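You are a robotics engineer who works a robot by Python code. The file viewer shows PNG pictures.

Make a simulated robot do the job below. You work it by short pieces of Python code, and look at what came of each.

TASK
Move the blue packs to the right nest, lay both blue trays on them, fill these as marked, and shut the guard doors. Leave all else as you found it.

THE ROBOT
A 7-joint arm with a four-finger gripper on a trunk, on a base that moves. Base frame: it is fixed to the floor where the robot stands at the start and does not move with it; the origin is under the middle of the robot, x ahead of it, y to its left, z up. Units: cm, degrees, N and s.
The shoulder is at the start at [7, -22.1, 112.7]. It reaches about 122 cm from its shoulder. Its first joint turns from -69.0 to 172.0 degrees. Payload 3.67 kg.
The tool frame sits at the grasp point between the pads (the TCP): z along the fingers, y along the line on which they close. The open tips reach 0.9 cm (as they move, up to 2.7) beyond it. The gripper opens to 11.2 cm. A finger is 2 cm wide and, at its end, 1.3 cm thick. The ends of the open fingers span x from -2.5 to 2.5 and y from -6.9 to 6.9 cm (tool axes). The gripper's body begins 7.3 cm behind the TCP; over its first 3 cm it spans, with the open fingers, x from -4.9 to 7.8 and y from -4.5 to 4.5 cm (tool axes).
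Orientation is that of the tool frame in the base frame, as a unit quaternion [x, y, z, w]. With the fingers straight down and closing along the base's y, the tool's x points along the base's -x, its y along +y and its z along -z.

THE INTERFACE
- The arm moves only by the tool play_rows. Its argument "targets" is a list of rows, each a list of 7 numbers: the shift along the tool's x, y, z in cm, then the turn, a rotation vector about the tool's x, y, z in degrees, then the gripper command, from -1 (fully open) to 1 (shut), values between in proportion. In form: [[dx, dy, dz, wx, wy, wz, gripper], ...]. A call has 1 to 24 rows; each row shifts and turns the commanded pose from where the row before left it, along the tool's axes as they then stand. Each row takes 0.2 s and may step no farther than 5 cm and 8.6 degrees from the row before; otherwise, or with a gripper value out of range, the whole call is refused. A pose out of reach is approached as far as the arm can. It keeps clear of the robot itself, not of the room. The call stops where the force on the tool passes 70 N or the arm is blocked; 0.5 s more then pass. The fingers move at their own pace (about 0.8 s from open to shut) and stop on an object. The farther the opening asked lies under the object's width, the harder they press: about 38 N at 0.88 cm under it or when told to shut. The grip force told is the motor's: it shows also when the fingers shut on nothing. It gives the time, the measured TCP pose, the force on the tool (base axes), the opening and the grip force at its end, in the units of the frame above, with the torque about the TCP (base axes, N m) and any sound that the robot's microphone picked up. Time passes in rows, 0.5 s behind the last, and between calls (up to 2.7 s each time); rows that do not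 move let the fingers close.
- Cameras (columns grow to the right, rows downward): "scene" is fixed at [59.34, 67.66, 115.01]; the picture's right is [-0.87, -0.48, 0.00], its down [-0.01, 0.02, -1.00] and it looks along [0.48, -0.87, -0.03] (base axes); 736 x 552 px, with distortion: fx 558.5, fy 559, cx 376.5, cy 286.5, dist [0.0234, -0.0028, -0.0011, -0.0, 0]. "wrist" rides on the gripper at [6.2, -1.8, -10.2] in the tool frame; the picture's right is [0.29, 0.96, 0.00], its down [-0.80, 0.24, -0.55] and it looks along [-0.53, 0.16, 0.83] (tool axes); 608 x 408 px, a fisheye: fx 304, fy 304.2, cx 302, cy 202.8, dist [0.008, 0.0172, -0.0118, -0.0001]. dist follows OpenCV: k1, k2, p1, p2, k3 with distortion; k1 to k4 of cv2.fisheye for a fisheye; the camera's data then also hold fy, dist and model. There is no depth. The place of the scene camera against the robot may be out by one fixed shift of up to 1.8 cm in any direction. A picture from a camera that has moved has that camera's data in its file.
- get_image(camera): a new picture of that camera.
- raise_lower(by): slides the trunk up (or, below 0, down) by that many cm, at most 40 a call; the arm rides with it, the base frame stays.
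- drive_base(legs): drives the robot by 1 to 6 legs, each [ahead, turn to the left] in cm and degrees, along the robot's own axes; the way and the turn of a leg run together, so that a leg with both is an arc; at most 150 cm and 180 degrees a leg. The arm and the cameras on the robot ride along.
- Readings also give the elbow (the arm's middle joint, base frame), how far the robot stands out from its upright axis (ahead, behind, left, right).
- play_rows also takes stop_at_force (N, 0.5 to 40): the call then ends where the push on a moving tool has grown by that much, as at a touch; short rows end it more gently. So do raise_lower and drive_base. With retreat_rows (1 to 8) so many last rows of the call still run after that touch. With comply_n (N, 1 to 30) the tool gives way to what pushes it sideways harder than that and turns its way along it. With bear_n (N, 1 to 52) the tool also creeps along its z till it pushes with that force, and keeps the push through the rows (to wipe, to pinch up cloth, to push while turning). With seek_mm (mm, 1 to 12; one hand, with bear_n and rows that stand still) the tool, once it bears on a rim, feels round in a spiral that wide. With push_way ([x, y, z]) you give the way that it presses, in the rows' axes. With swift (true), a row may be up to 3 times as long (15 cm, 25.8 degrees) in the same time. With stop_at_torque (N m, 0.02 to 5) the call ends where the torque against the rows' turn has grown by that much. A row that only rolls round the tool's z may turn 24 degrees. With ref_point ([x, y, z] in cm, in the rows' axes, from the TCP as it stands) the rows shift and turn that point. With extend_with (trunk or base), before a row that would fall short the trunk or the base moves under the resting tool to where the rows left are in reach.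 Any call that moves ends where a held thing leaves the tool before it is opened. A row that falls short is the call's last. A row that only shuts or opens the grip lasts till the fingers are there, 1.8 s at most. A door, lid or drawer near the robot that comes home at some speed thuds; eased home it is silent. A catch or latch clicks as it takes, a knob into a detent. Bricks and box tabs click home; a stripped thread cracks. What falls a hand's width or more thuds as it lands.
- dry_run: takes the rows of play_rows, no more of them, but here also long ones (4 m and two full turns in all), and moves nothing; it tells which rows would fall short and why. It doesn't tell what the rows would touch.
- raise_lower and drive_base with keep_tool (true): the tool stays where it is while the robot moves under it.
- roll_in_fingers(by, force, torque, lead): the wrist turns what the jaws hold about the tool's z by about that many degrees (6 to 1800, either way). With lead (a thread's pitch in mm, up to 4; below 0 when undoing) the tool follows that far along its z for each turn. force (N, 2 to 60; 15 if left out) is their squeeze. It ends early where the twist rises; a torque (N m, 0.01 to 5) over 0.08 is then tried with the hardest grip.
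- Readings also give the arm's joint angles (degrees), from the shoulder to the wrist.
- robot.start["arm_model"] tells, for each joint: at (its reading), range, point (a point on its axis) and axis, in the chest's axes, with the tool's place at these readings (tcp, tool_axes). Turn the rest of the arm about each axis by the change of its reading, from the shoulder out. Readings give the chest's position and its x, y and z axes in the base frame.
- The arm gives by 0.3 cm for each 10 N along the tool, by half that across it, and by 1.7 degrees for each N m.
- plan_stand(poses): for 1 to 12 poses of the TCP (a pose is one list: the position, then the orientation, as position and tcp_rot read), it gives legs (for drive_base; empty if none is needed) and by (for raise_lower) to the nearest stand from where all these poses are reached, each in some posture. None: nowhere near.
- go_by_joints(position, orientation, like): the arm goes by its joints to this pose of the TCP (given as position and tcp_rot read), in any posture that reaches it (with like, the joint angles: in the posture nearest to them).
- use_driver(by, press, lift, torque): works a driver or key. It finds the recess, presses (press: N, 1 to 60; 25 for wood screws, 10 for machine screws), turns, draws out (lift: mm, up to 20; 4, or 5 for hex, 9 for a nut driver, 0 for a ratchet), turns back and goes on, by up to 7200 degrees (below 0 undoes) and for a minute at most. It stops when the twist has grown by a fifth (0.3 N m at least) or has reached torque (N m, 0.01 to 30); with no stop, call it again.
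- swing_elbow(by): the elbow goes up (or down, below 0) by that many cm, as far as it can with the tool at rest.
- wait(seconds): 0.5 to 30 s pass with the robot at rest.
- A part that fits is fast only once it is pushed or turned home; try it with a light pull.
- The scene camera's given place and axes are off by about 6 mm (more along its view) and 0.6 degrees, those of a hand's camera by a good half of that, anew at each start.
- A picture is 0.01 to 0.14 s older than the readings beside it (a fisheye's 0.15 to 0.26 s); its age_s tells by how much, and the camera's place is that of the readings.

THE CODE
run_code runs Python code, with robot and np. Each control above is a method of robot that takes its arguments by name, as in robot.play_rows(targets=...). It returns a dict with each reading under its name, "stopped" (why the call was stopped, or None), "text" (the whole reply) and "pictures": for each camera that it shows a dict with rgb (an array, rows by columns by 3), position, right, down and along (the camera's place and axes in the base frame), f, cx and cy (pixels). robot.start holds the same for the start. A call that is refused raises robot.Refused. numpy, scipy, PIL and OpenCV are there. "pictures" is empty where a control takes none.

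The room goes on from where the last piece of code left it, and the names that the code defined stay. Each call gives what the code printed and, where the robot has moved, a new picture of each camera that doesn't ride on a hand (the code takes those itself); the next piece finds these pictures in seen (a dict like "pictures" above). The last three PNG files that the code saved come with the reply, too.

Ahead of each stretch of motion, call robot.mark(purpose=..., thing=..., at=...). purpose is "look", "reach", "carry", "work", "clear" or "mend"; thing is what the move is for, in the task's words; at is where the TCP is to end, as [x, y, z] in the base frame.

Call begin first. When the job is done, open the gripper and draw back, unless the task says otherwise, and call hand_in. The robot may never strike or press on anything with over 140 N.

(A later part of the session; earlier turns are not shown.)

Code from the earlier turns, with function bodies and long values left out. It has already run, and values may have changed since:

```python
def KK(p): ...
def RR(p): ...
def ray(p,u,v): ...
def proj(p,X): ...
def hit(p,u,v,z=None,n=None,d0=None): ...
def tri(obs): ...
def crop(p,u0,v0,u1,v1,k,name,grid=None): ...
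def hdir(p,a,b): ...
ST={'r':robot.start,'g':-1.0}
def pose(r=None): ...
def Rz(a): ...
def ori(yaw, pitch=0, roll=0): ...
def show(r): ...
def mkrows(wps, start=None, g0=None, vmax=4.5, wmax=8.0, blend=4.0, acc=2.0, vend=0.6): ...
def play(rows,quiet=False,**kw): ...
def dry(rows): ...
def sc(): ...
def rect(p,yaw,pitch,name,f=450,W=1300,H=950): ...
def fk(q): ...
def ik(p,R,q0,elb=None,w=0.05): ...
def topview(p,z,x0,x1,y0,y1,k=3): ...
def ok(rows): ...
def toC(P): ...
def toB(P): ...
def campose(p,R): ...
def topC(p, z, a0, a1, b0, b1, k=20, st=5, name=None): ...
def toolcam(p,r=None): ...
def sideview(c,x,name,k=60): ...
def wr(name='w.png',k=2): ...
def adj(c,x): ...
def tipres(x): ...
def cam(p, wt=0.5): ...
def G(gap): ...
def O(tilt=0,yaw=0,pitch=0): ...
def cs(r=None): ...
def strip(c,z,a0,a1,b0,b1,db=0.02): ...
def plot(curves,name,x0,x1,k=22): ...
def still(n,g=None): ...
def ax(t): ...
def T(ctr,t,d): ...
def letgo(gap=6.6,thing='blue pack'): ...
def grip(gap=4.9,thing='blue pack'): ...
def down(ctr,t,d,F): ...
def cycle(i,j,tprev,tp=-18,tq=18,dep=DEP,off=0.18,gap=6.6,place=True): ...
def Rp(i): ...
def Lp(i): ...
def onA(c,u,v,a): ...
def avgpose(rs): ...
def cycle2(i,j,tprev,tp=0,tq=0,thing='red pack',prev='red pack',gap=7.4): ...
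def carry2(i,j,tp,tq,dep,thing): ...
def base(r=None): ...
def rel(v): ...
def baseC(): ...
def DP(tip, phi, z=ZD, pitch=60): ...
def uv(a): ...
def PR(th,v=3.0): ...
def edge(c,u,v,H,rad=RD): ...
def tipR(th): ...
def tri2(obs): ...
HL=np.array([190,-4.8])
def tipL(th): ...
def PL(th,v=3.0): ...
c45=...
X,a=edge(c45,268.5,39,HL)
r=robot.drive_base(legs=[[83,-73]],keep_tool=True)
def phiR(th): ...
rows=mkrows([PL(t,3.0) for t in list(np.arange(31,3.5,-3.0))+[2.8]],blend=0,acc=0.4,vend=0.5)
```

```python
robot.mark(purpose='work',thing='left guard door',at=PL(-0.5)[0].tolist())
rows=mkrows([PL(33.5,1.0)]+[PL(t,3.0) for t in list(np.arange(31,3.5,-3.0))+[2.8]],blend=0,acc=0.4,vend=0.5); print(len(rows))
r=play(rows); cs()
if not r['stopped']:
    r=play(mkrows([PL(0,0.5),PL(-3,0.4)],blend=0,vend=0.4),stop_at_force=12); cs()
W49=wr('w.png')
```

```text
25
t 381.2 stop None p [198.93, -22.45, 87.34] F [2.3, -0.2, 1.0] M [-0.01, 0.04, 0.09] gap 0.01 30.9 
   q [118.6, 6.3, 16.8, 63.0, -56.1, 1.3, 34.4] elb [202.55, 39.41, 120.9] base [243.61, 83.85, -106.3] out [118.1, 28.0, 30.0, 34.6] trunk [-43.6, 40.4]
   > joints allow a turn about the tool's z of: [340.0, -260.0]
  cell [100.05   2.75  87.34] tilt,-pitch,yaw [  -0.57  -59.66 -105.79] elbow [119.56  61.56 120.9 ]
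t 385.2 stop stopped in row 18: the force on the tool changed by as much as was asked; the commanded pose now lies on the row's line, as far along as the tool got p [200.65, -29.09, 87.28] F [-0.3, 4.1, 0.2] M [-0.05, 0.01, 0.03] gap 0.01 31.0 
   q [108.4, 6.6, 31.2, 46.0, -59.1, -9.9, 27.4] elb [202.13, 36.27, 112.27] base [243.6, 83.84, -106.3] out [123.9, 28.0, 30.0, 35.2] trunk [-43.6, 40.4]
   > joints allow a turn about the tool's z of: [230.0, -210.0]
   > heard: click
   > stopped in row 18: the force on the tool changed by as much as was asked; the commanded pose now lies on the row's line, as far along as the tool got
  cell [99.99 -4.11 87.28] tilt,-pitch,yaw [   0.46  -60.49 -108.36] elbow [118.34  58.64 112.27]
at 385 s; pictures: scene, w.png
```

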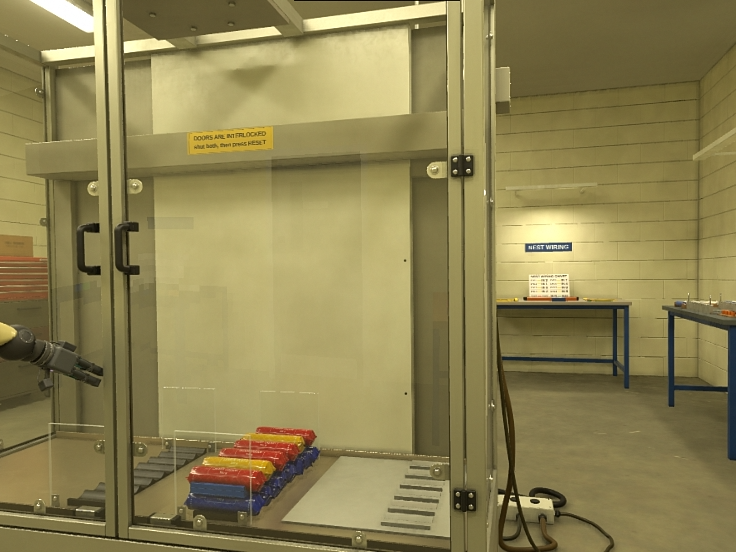

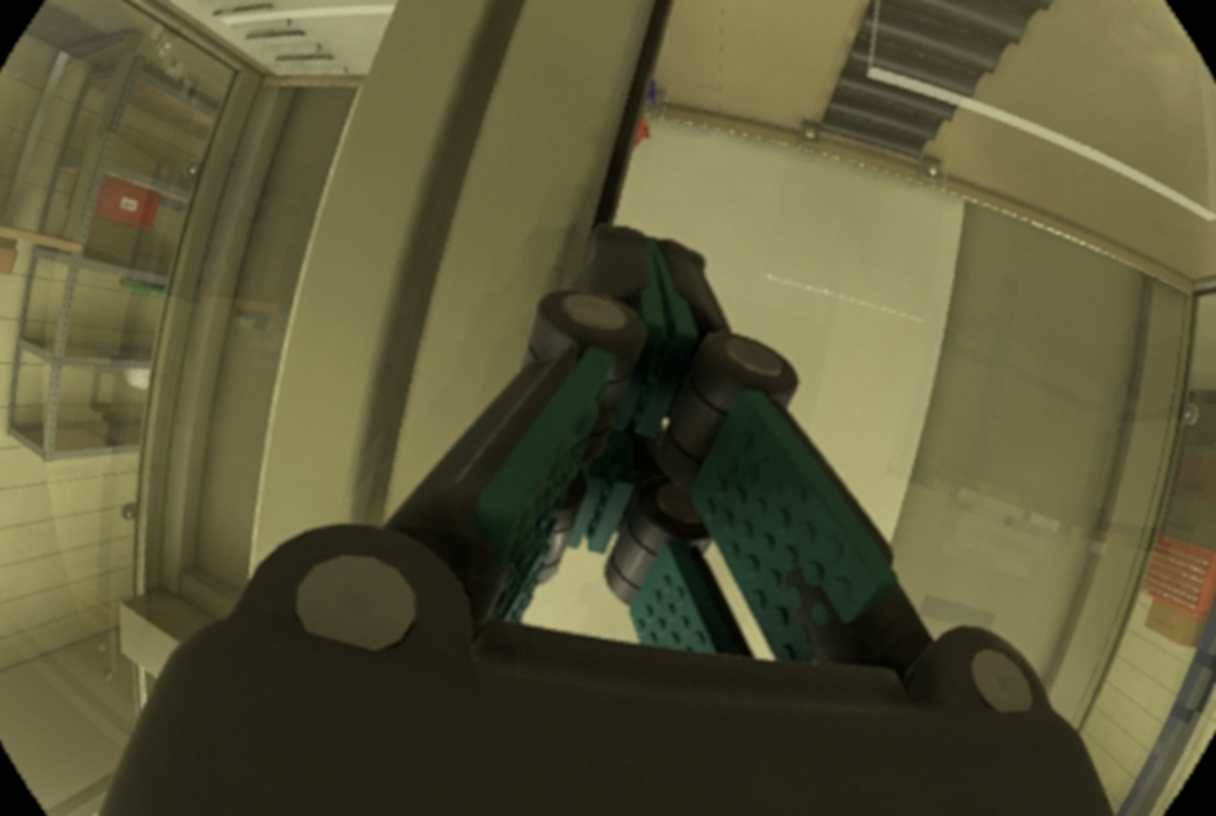

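```python
o,h=base()
P=toC(pose()[0])
tgt=rel([76,-24,88])
print(P, toC(tgt), o, h)
rows=mkrows([(toB(P+np.array([2,7,0])),None,None,3.0),(tgt,ori(h-12,60),-1)],blend=3)
print(len(rows)); print(np.round(rows,2))
if ok(rows):
    robot.mark(purpose='clear', thing='left guard door', at=[float(x) for x in tgt])
    r=play(rows)
    print(pose())
```

```text
[99.99 -4.11 87.28] [110.72  41.39  88.  ] [243.6   83.84   0.  ] -106.3
13
[[ 0.93 -0.07 -1.64 -0.    0.    0.    1.  ]
 [ 1.42 -0.1  -2.51  0.    0.    0.    1.  ]
 [ 1.41 -0.15 -2.53  0.22  0.    0.12  0.98]
 [ 1.88 -0.34 -3.45  2.21  0.04  1.24  0.78]
 [ 2.04 -0.6  -3.77  2.42  0.05  1.36  0.56]
 [ 2.03 -0.81 -3.73  2.42  0.05  1.36  0.34]
 [ 2.01 -1.01 -3.69  2.42  0.05  1.36  0.12]
 [ 1.99 -1.21 -3.65  2.42  0.05  1.36 -0.1 ]
 [ 1.96 -1.41 -3.59  2.42  0.05  1.36 -0.32]
 [ 1.93 -1.61 -3.52  2.42  0.05  1.36 -0.54]
 [ 1.89 -1.8  -3.45  2.42  0.05  1.36 -0.75]
 [ 1.43 -1.54 -2.61  1.88  0.04  1.05 -0.92]
 [ 0.63 -0.74 -1.14  0.84  0.02  0.47 -1.  ]]
t 388.3 stop None p [199.44, 17.48, 88.3] F [-1.0, -0.1, 0.1] M [-0.04, -0.02, 0.0] gap 11.2 0.1 
   q [150.8, -11.7, -3.4, 128.3, 11.7, 35.1, 8.2] elb [222.21, 53.64, 141.53] base [243.6, 83.84, -106.3] out [79.4, 28.0, 30.0, 30.8] trunk [-43.6, 40.4]
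   > joints allow a turn about the tool's z of: [300.0, 0.0]
(array([199.44,  17.48,  88.3 ]), Rotation.from_matrix(array([[ 0.24,  0.88, -0.41],
                            [ 0.44, -0.48, -0.76],
                            [-0.86,  0.  , -0.5 ]])))
at 388 s; pictures: scene
```

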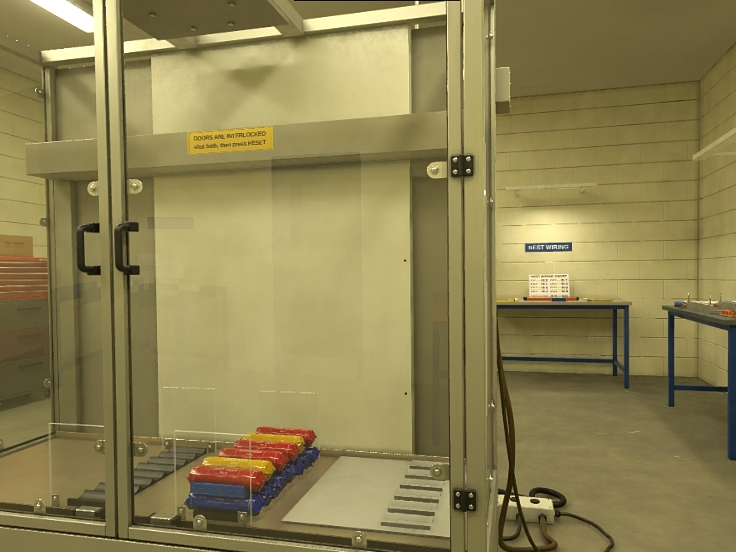

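```python
from PIL import Image
w=robot.get_image(camera='wrist')['pictures']['wrist']
Image.fromarray(w['rgb']).resize((1216,816),Image.LANCZOS).save('final_wrist.png')
s=robot.get_image(camera='scene')['pictures']['scene']
Image.fromarray(s['rgb']).crop((20,390,400,552)).resize((1520,648),Image.LANCZOS).save('final_stack.png')
Image.fromarray(s['rgb']).crop((0,100,300,330)).resize((1200,920),Image.LANCZOS).save('final_doors.png')
```

```text
at 388 s; pictures: final_wrist.png, final_stack.png, final_doors.png
```

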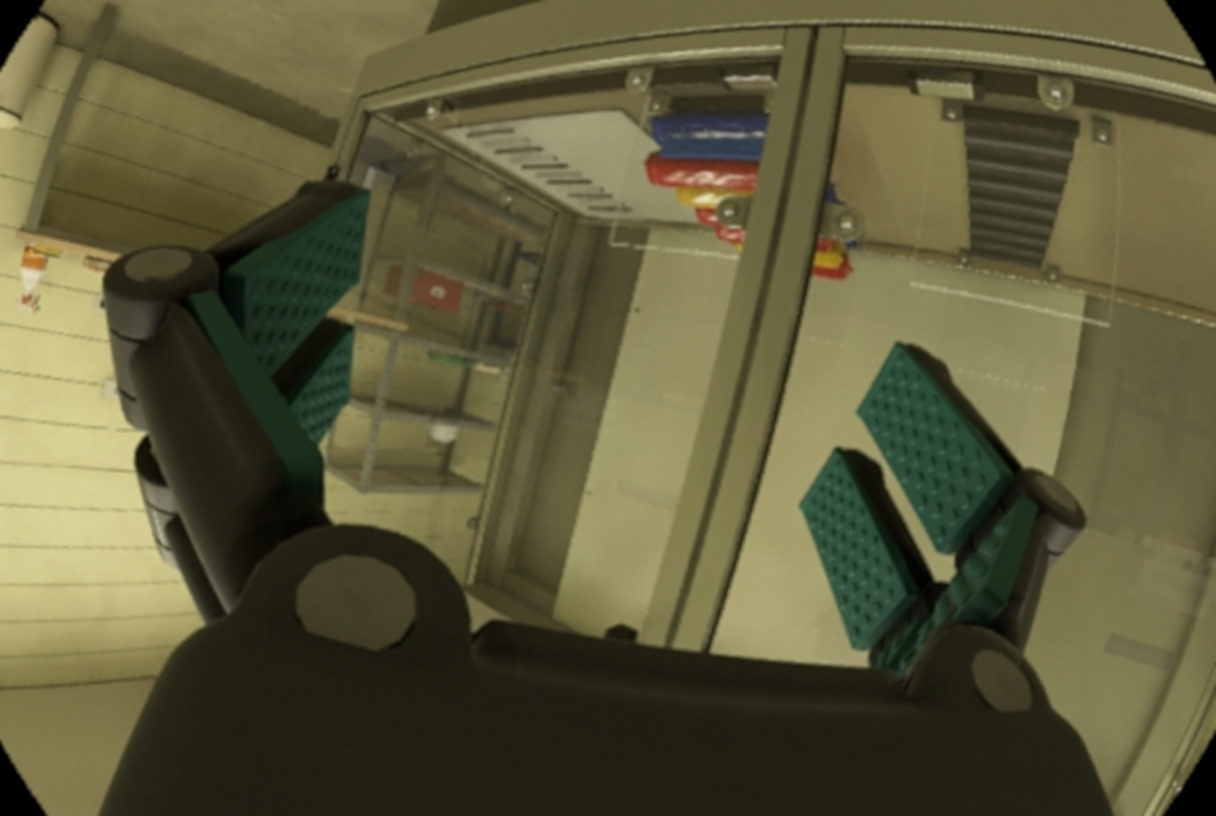

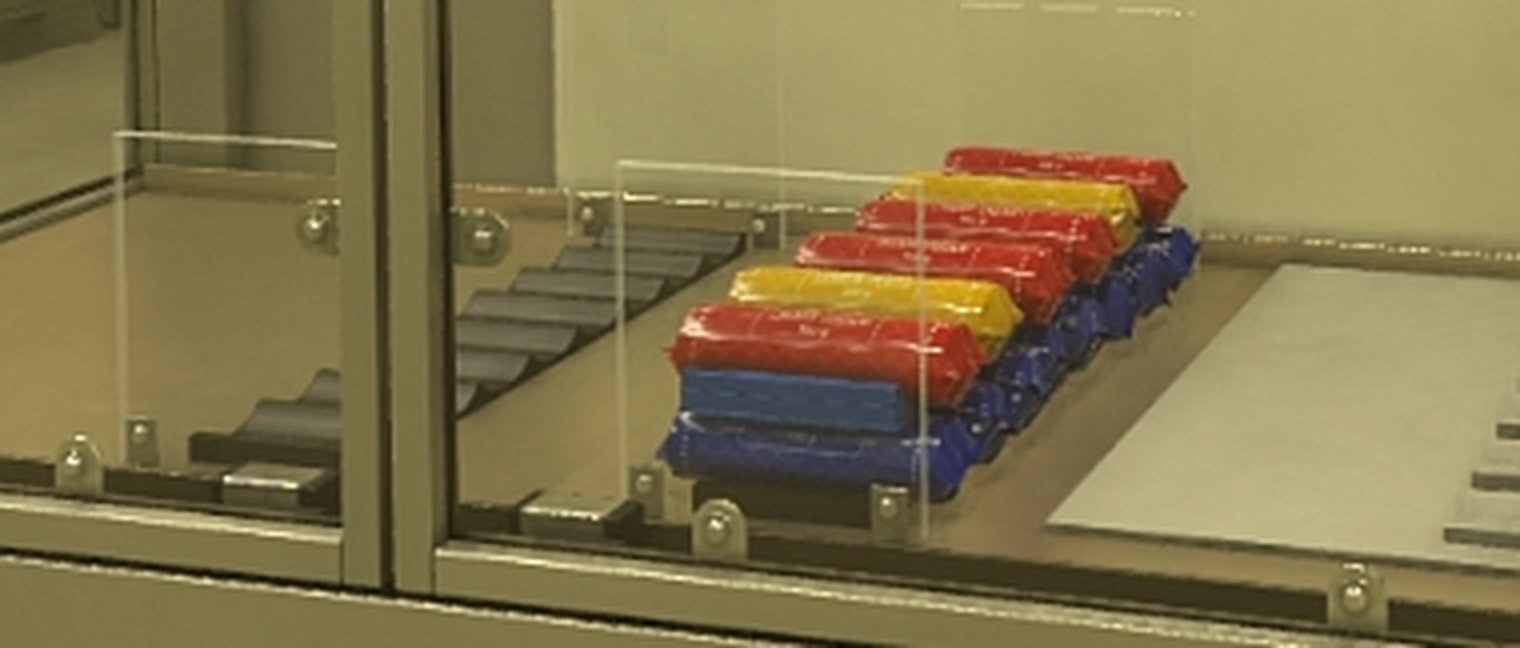

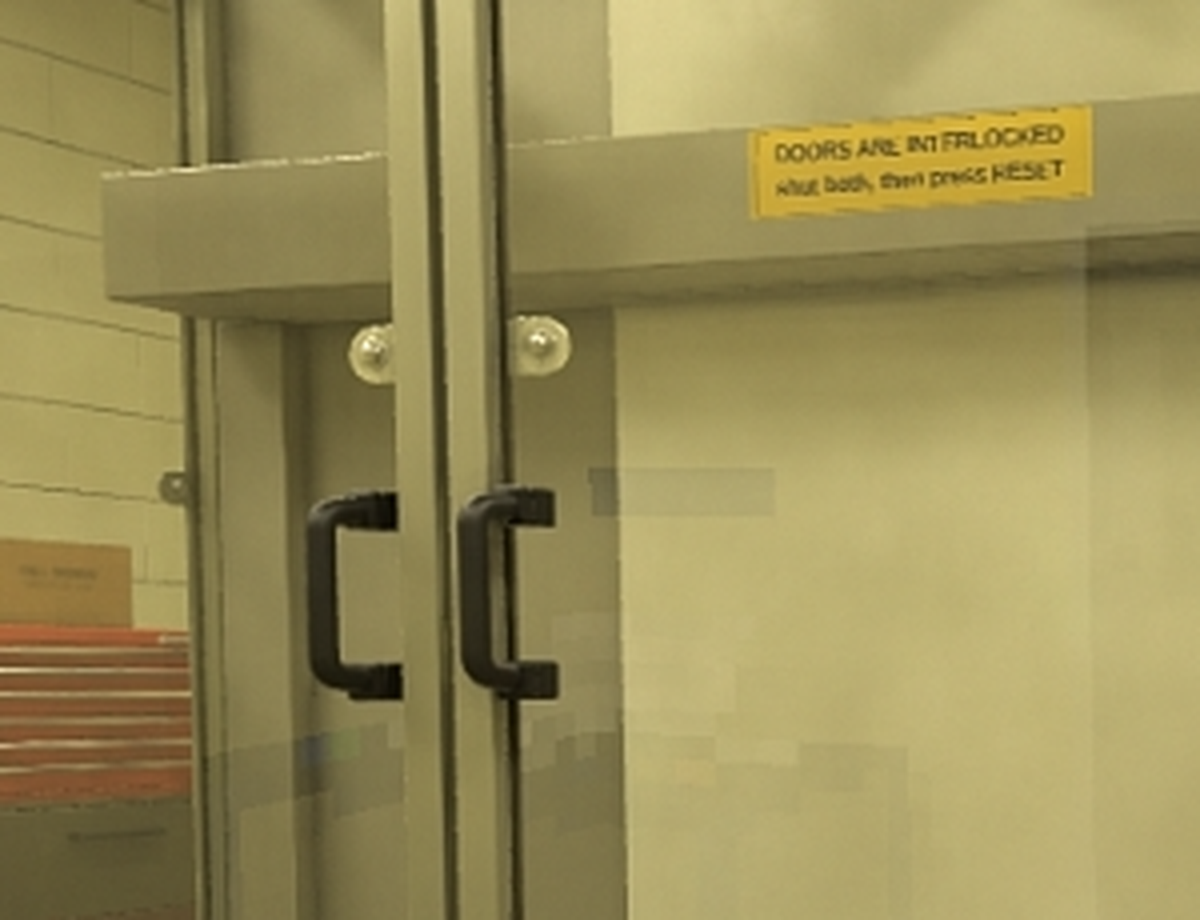

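Request:
hand_in()

```text
Handed in.
```

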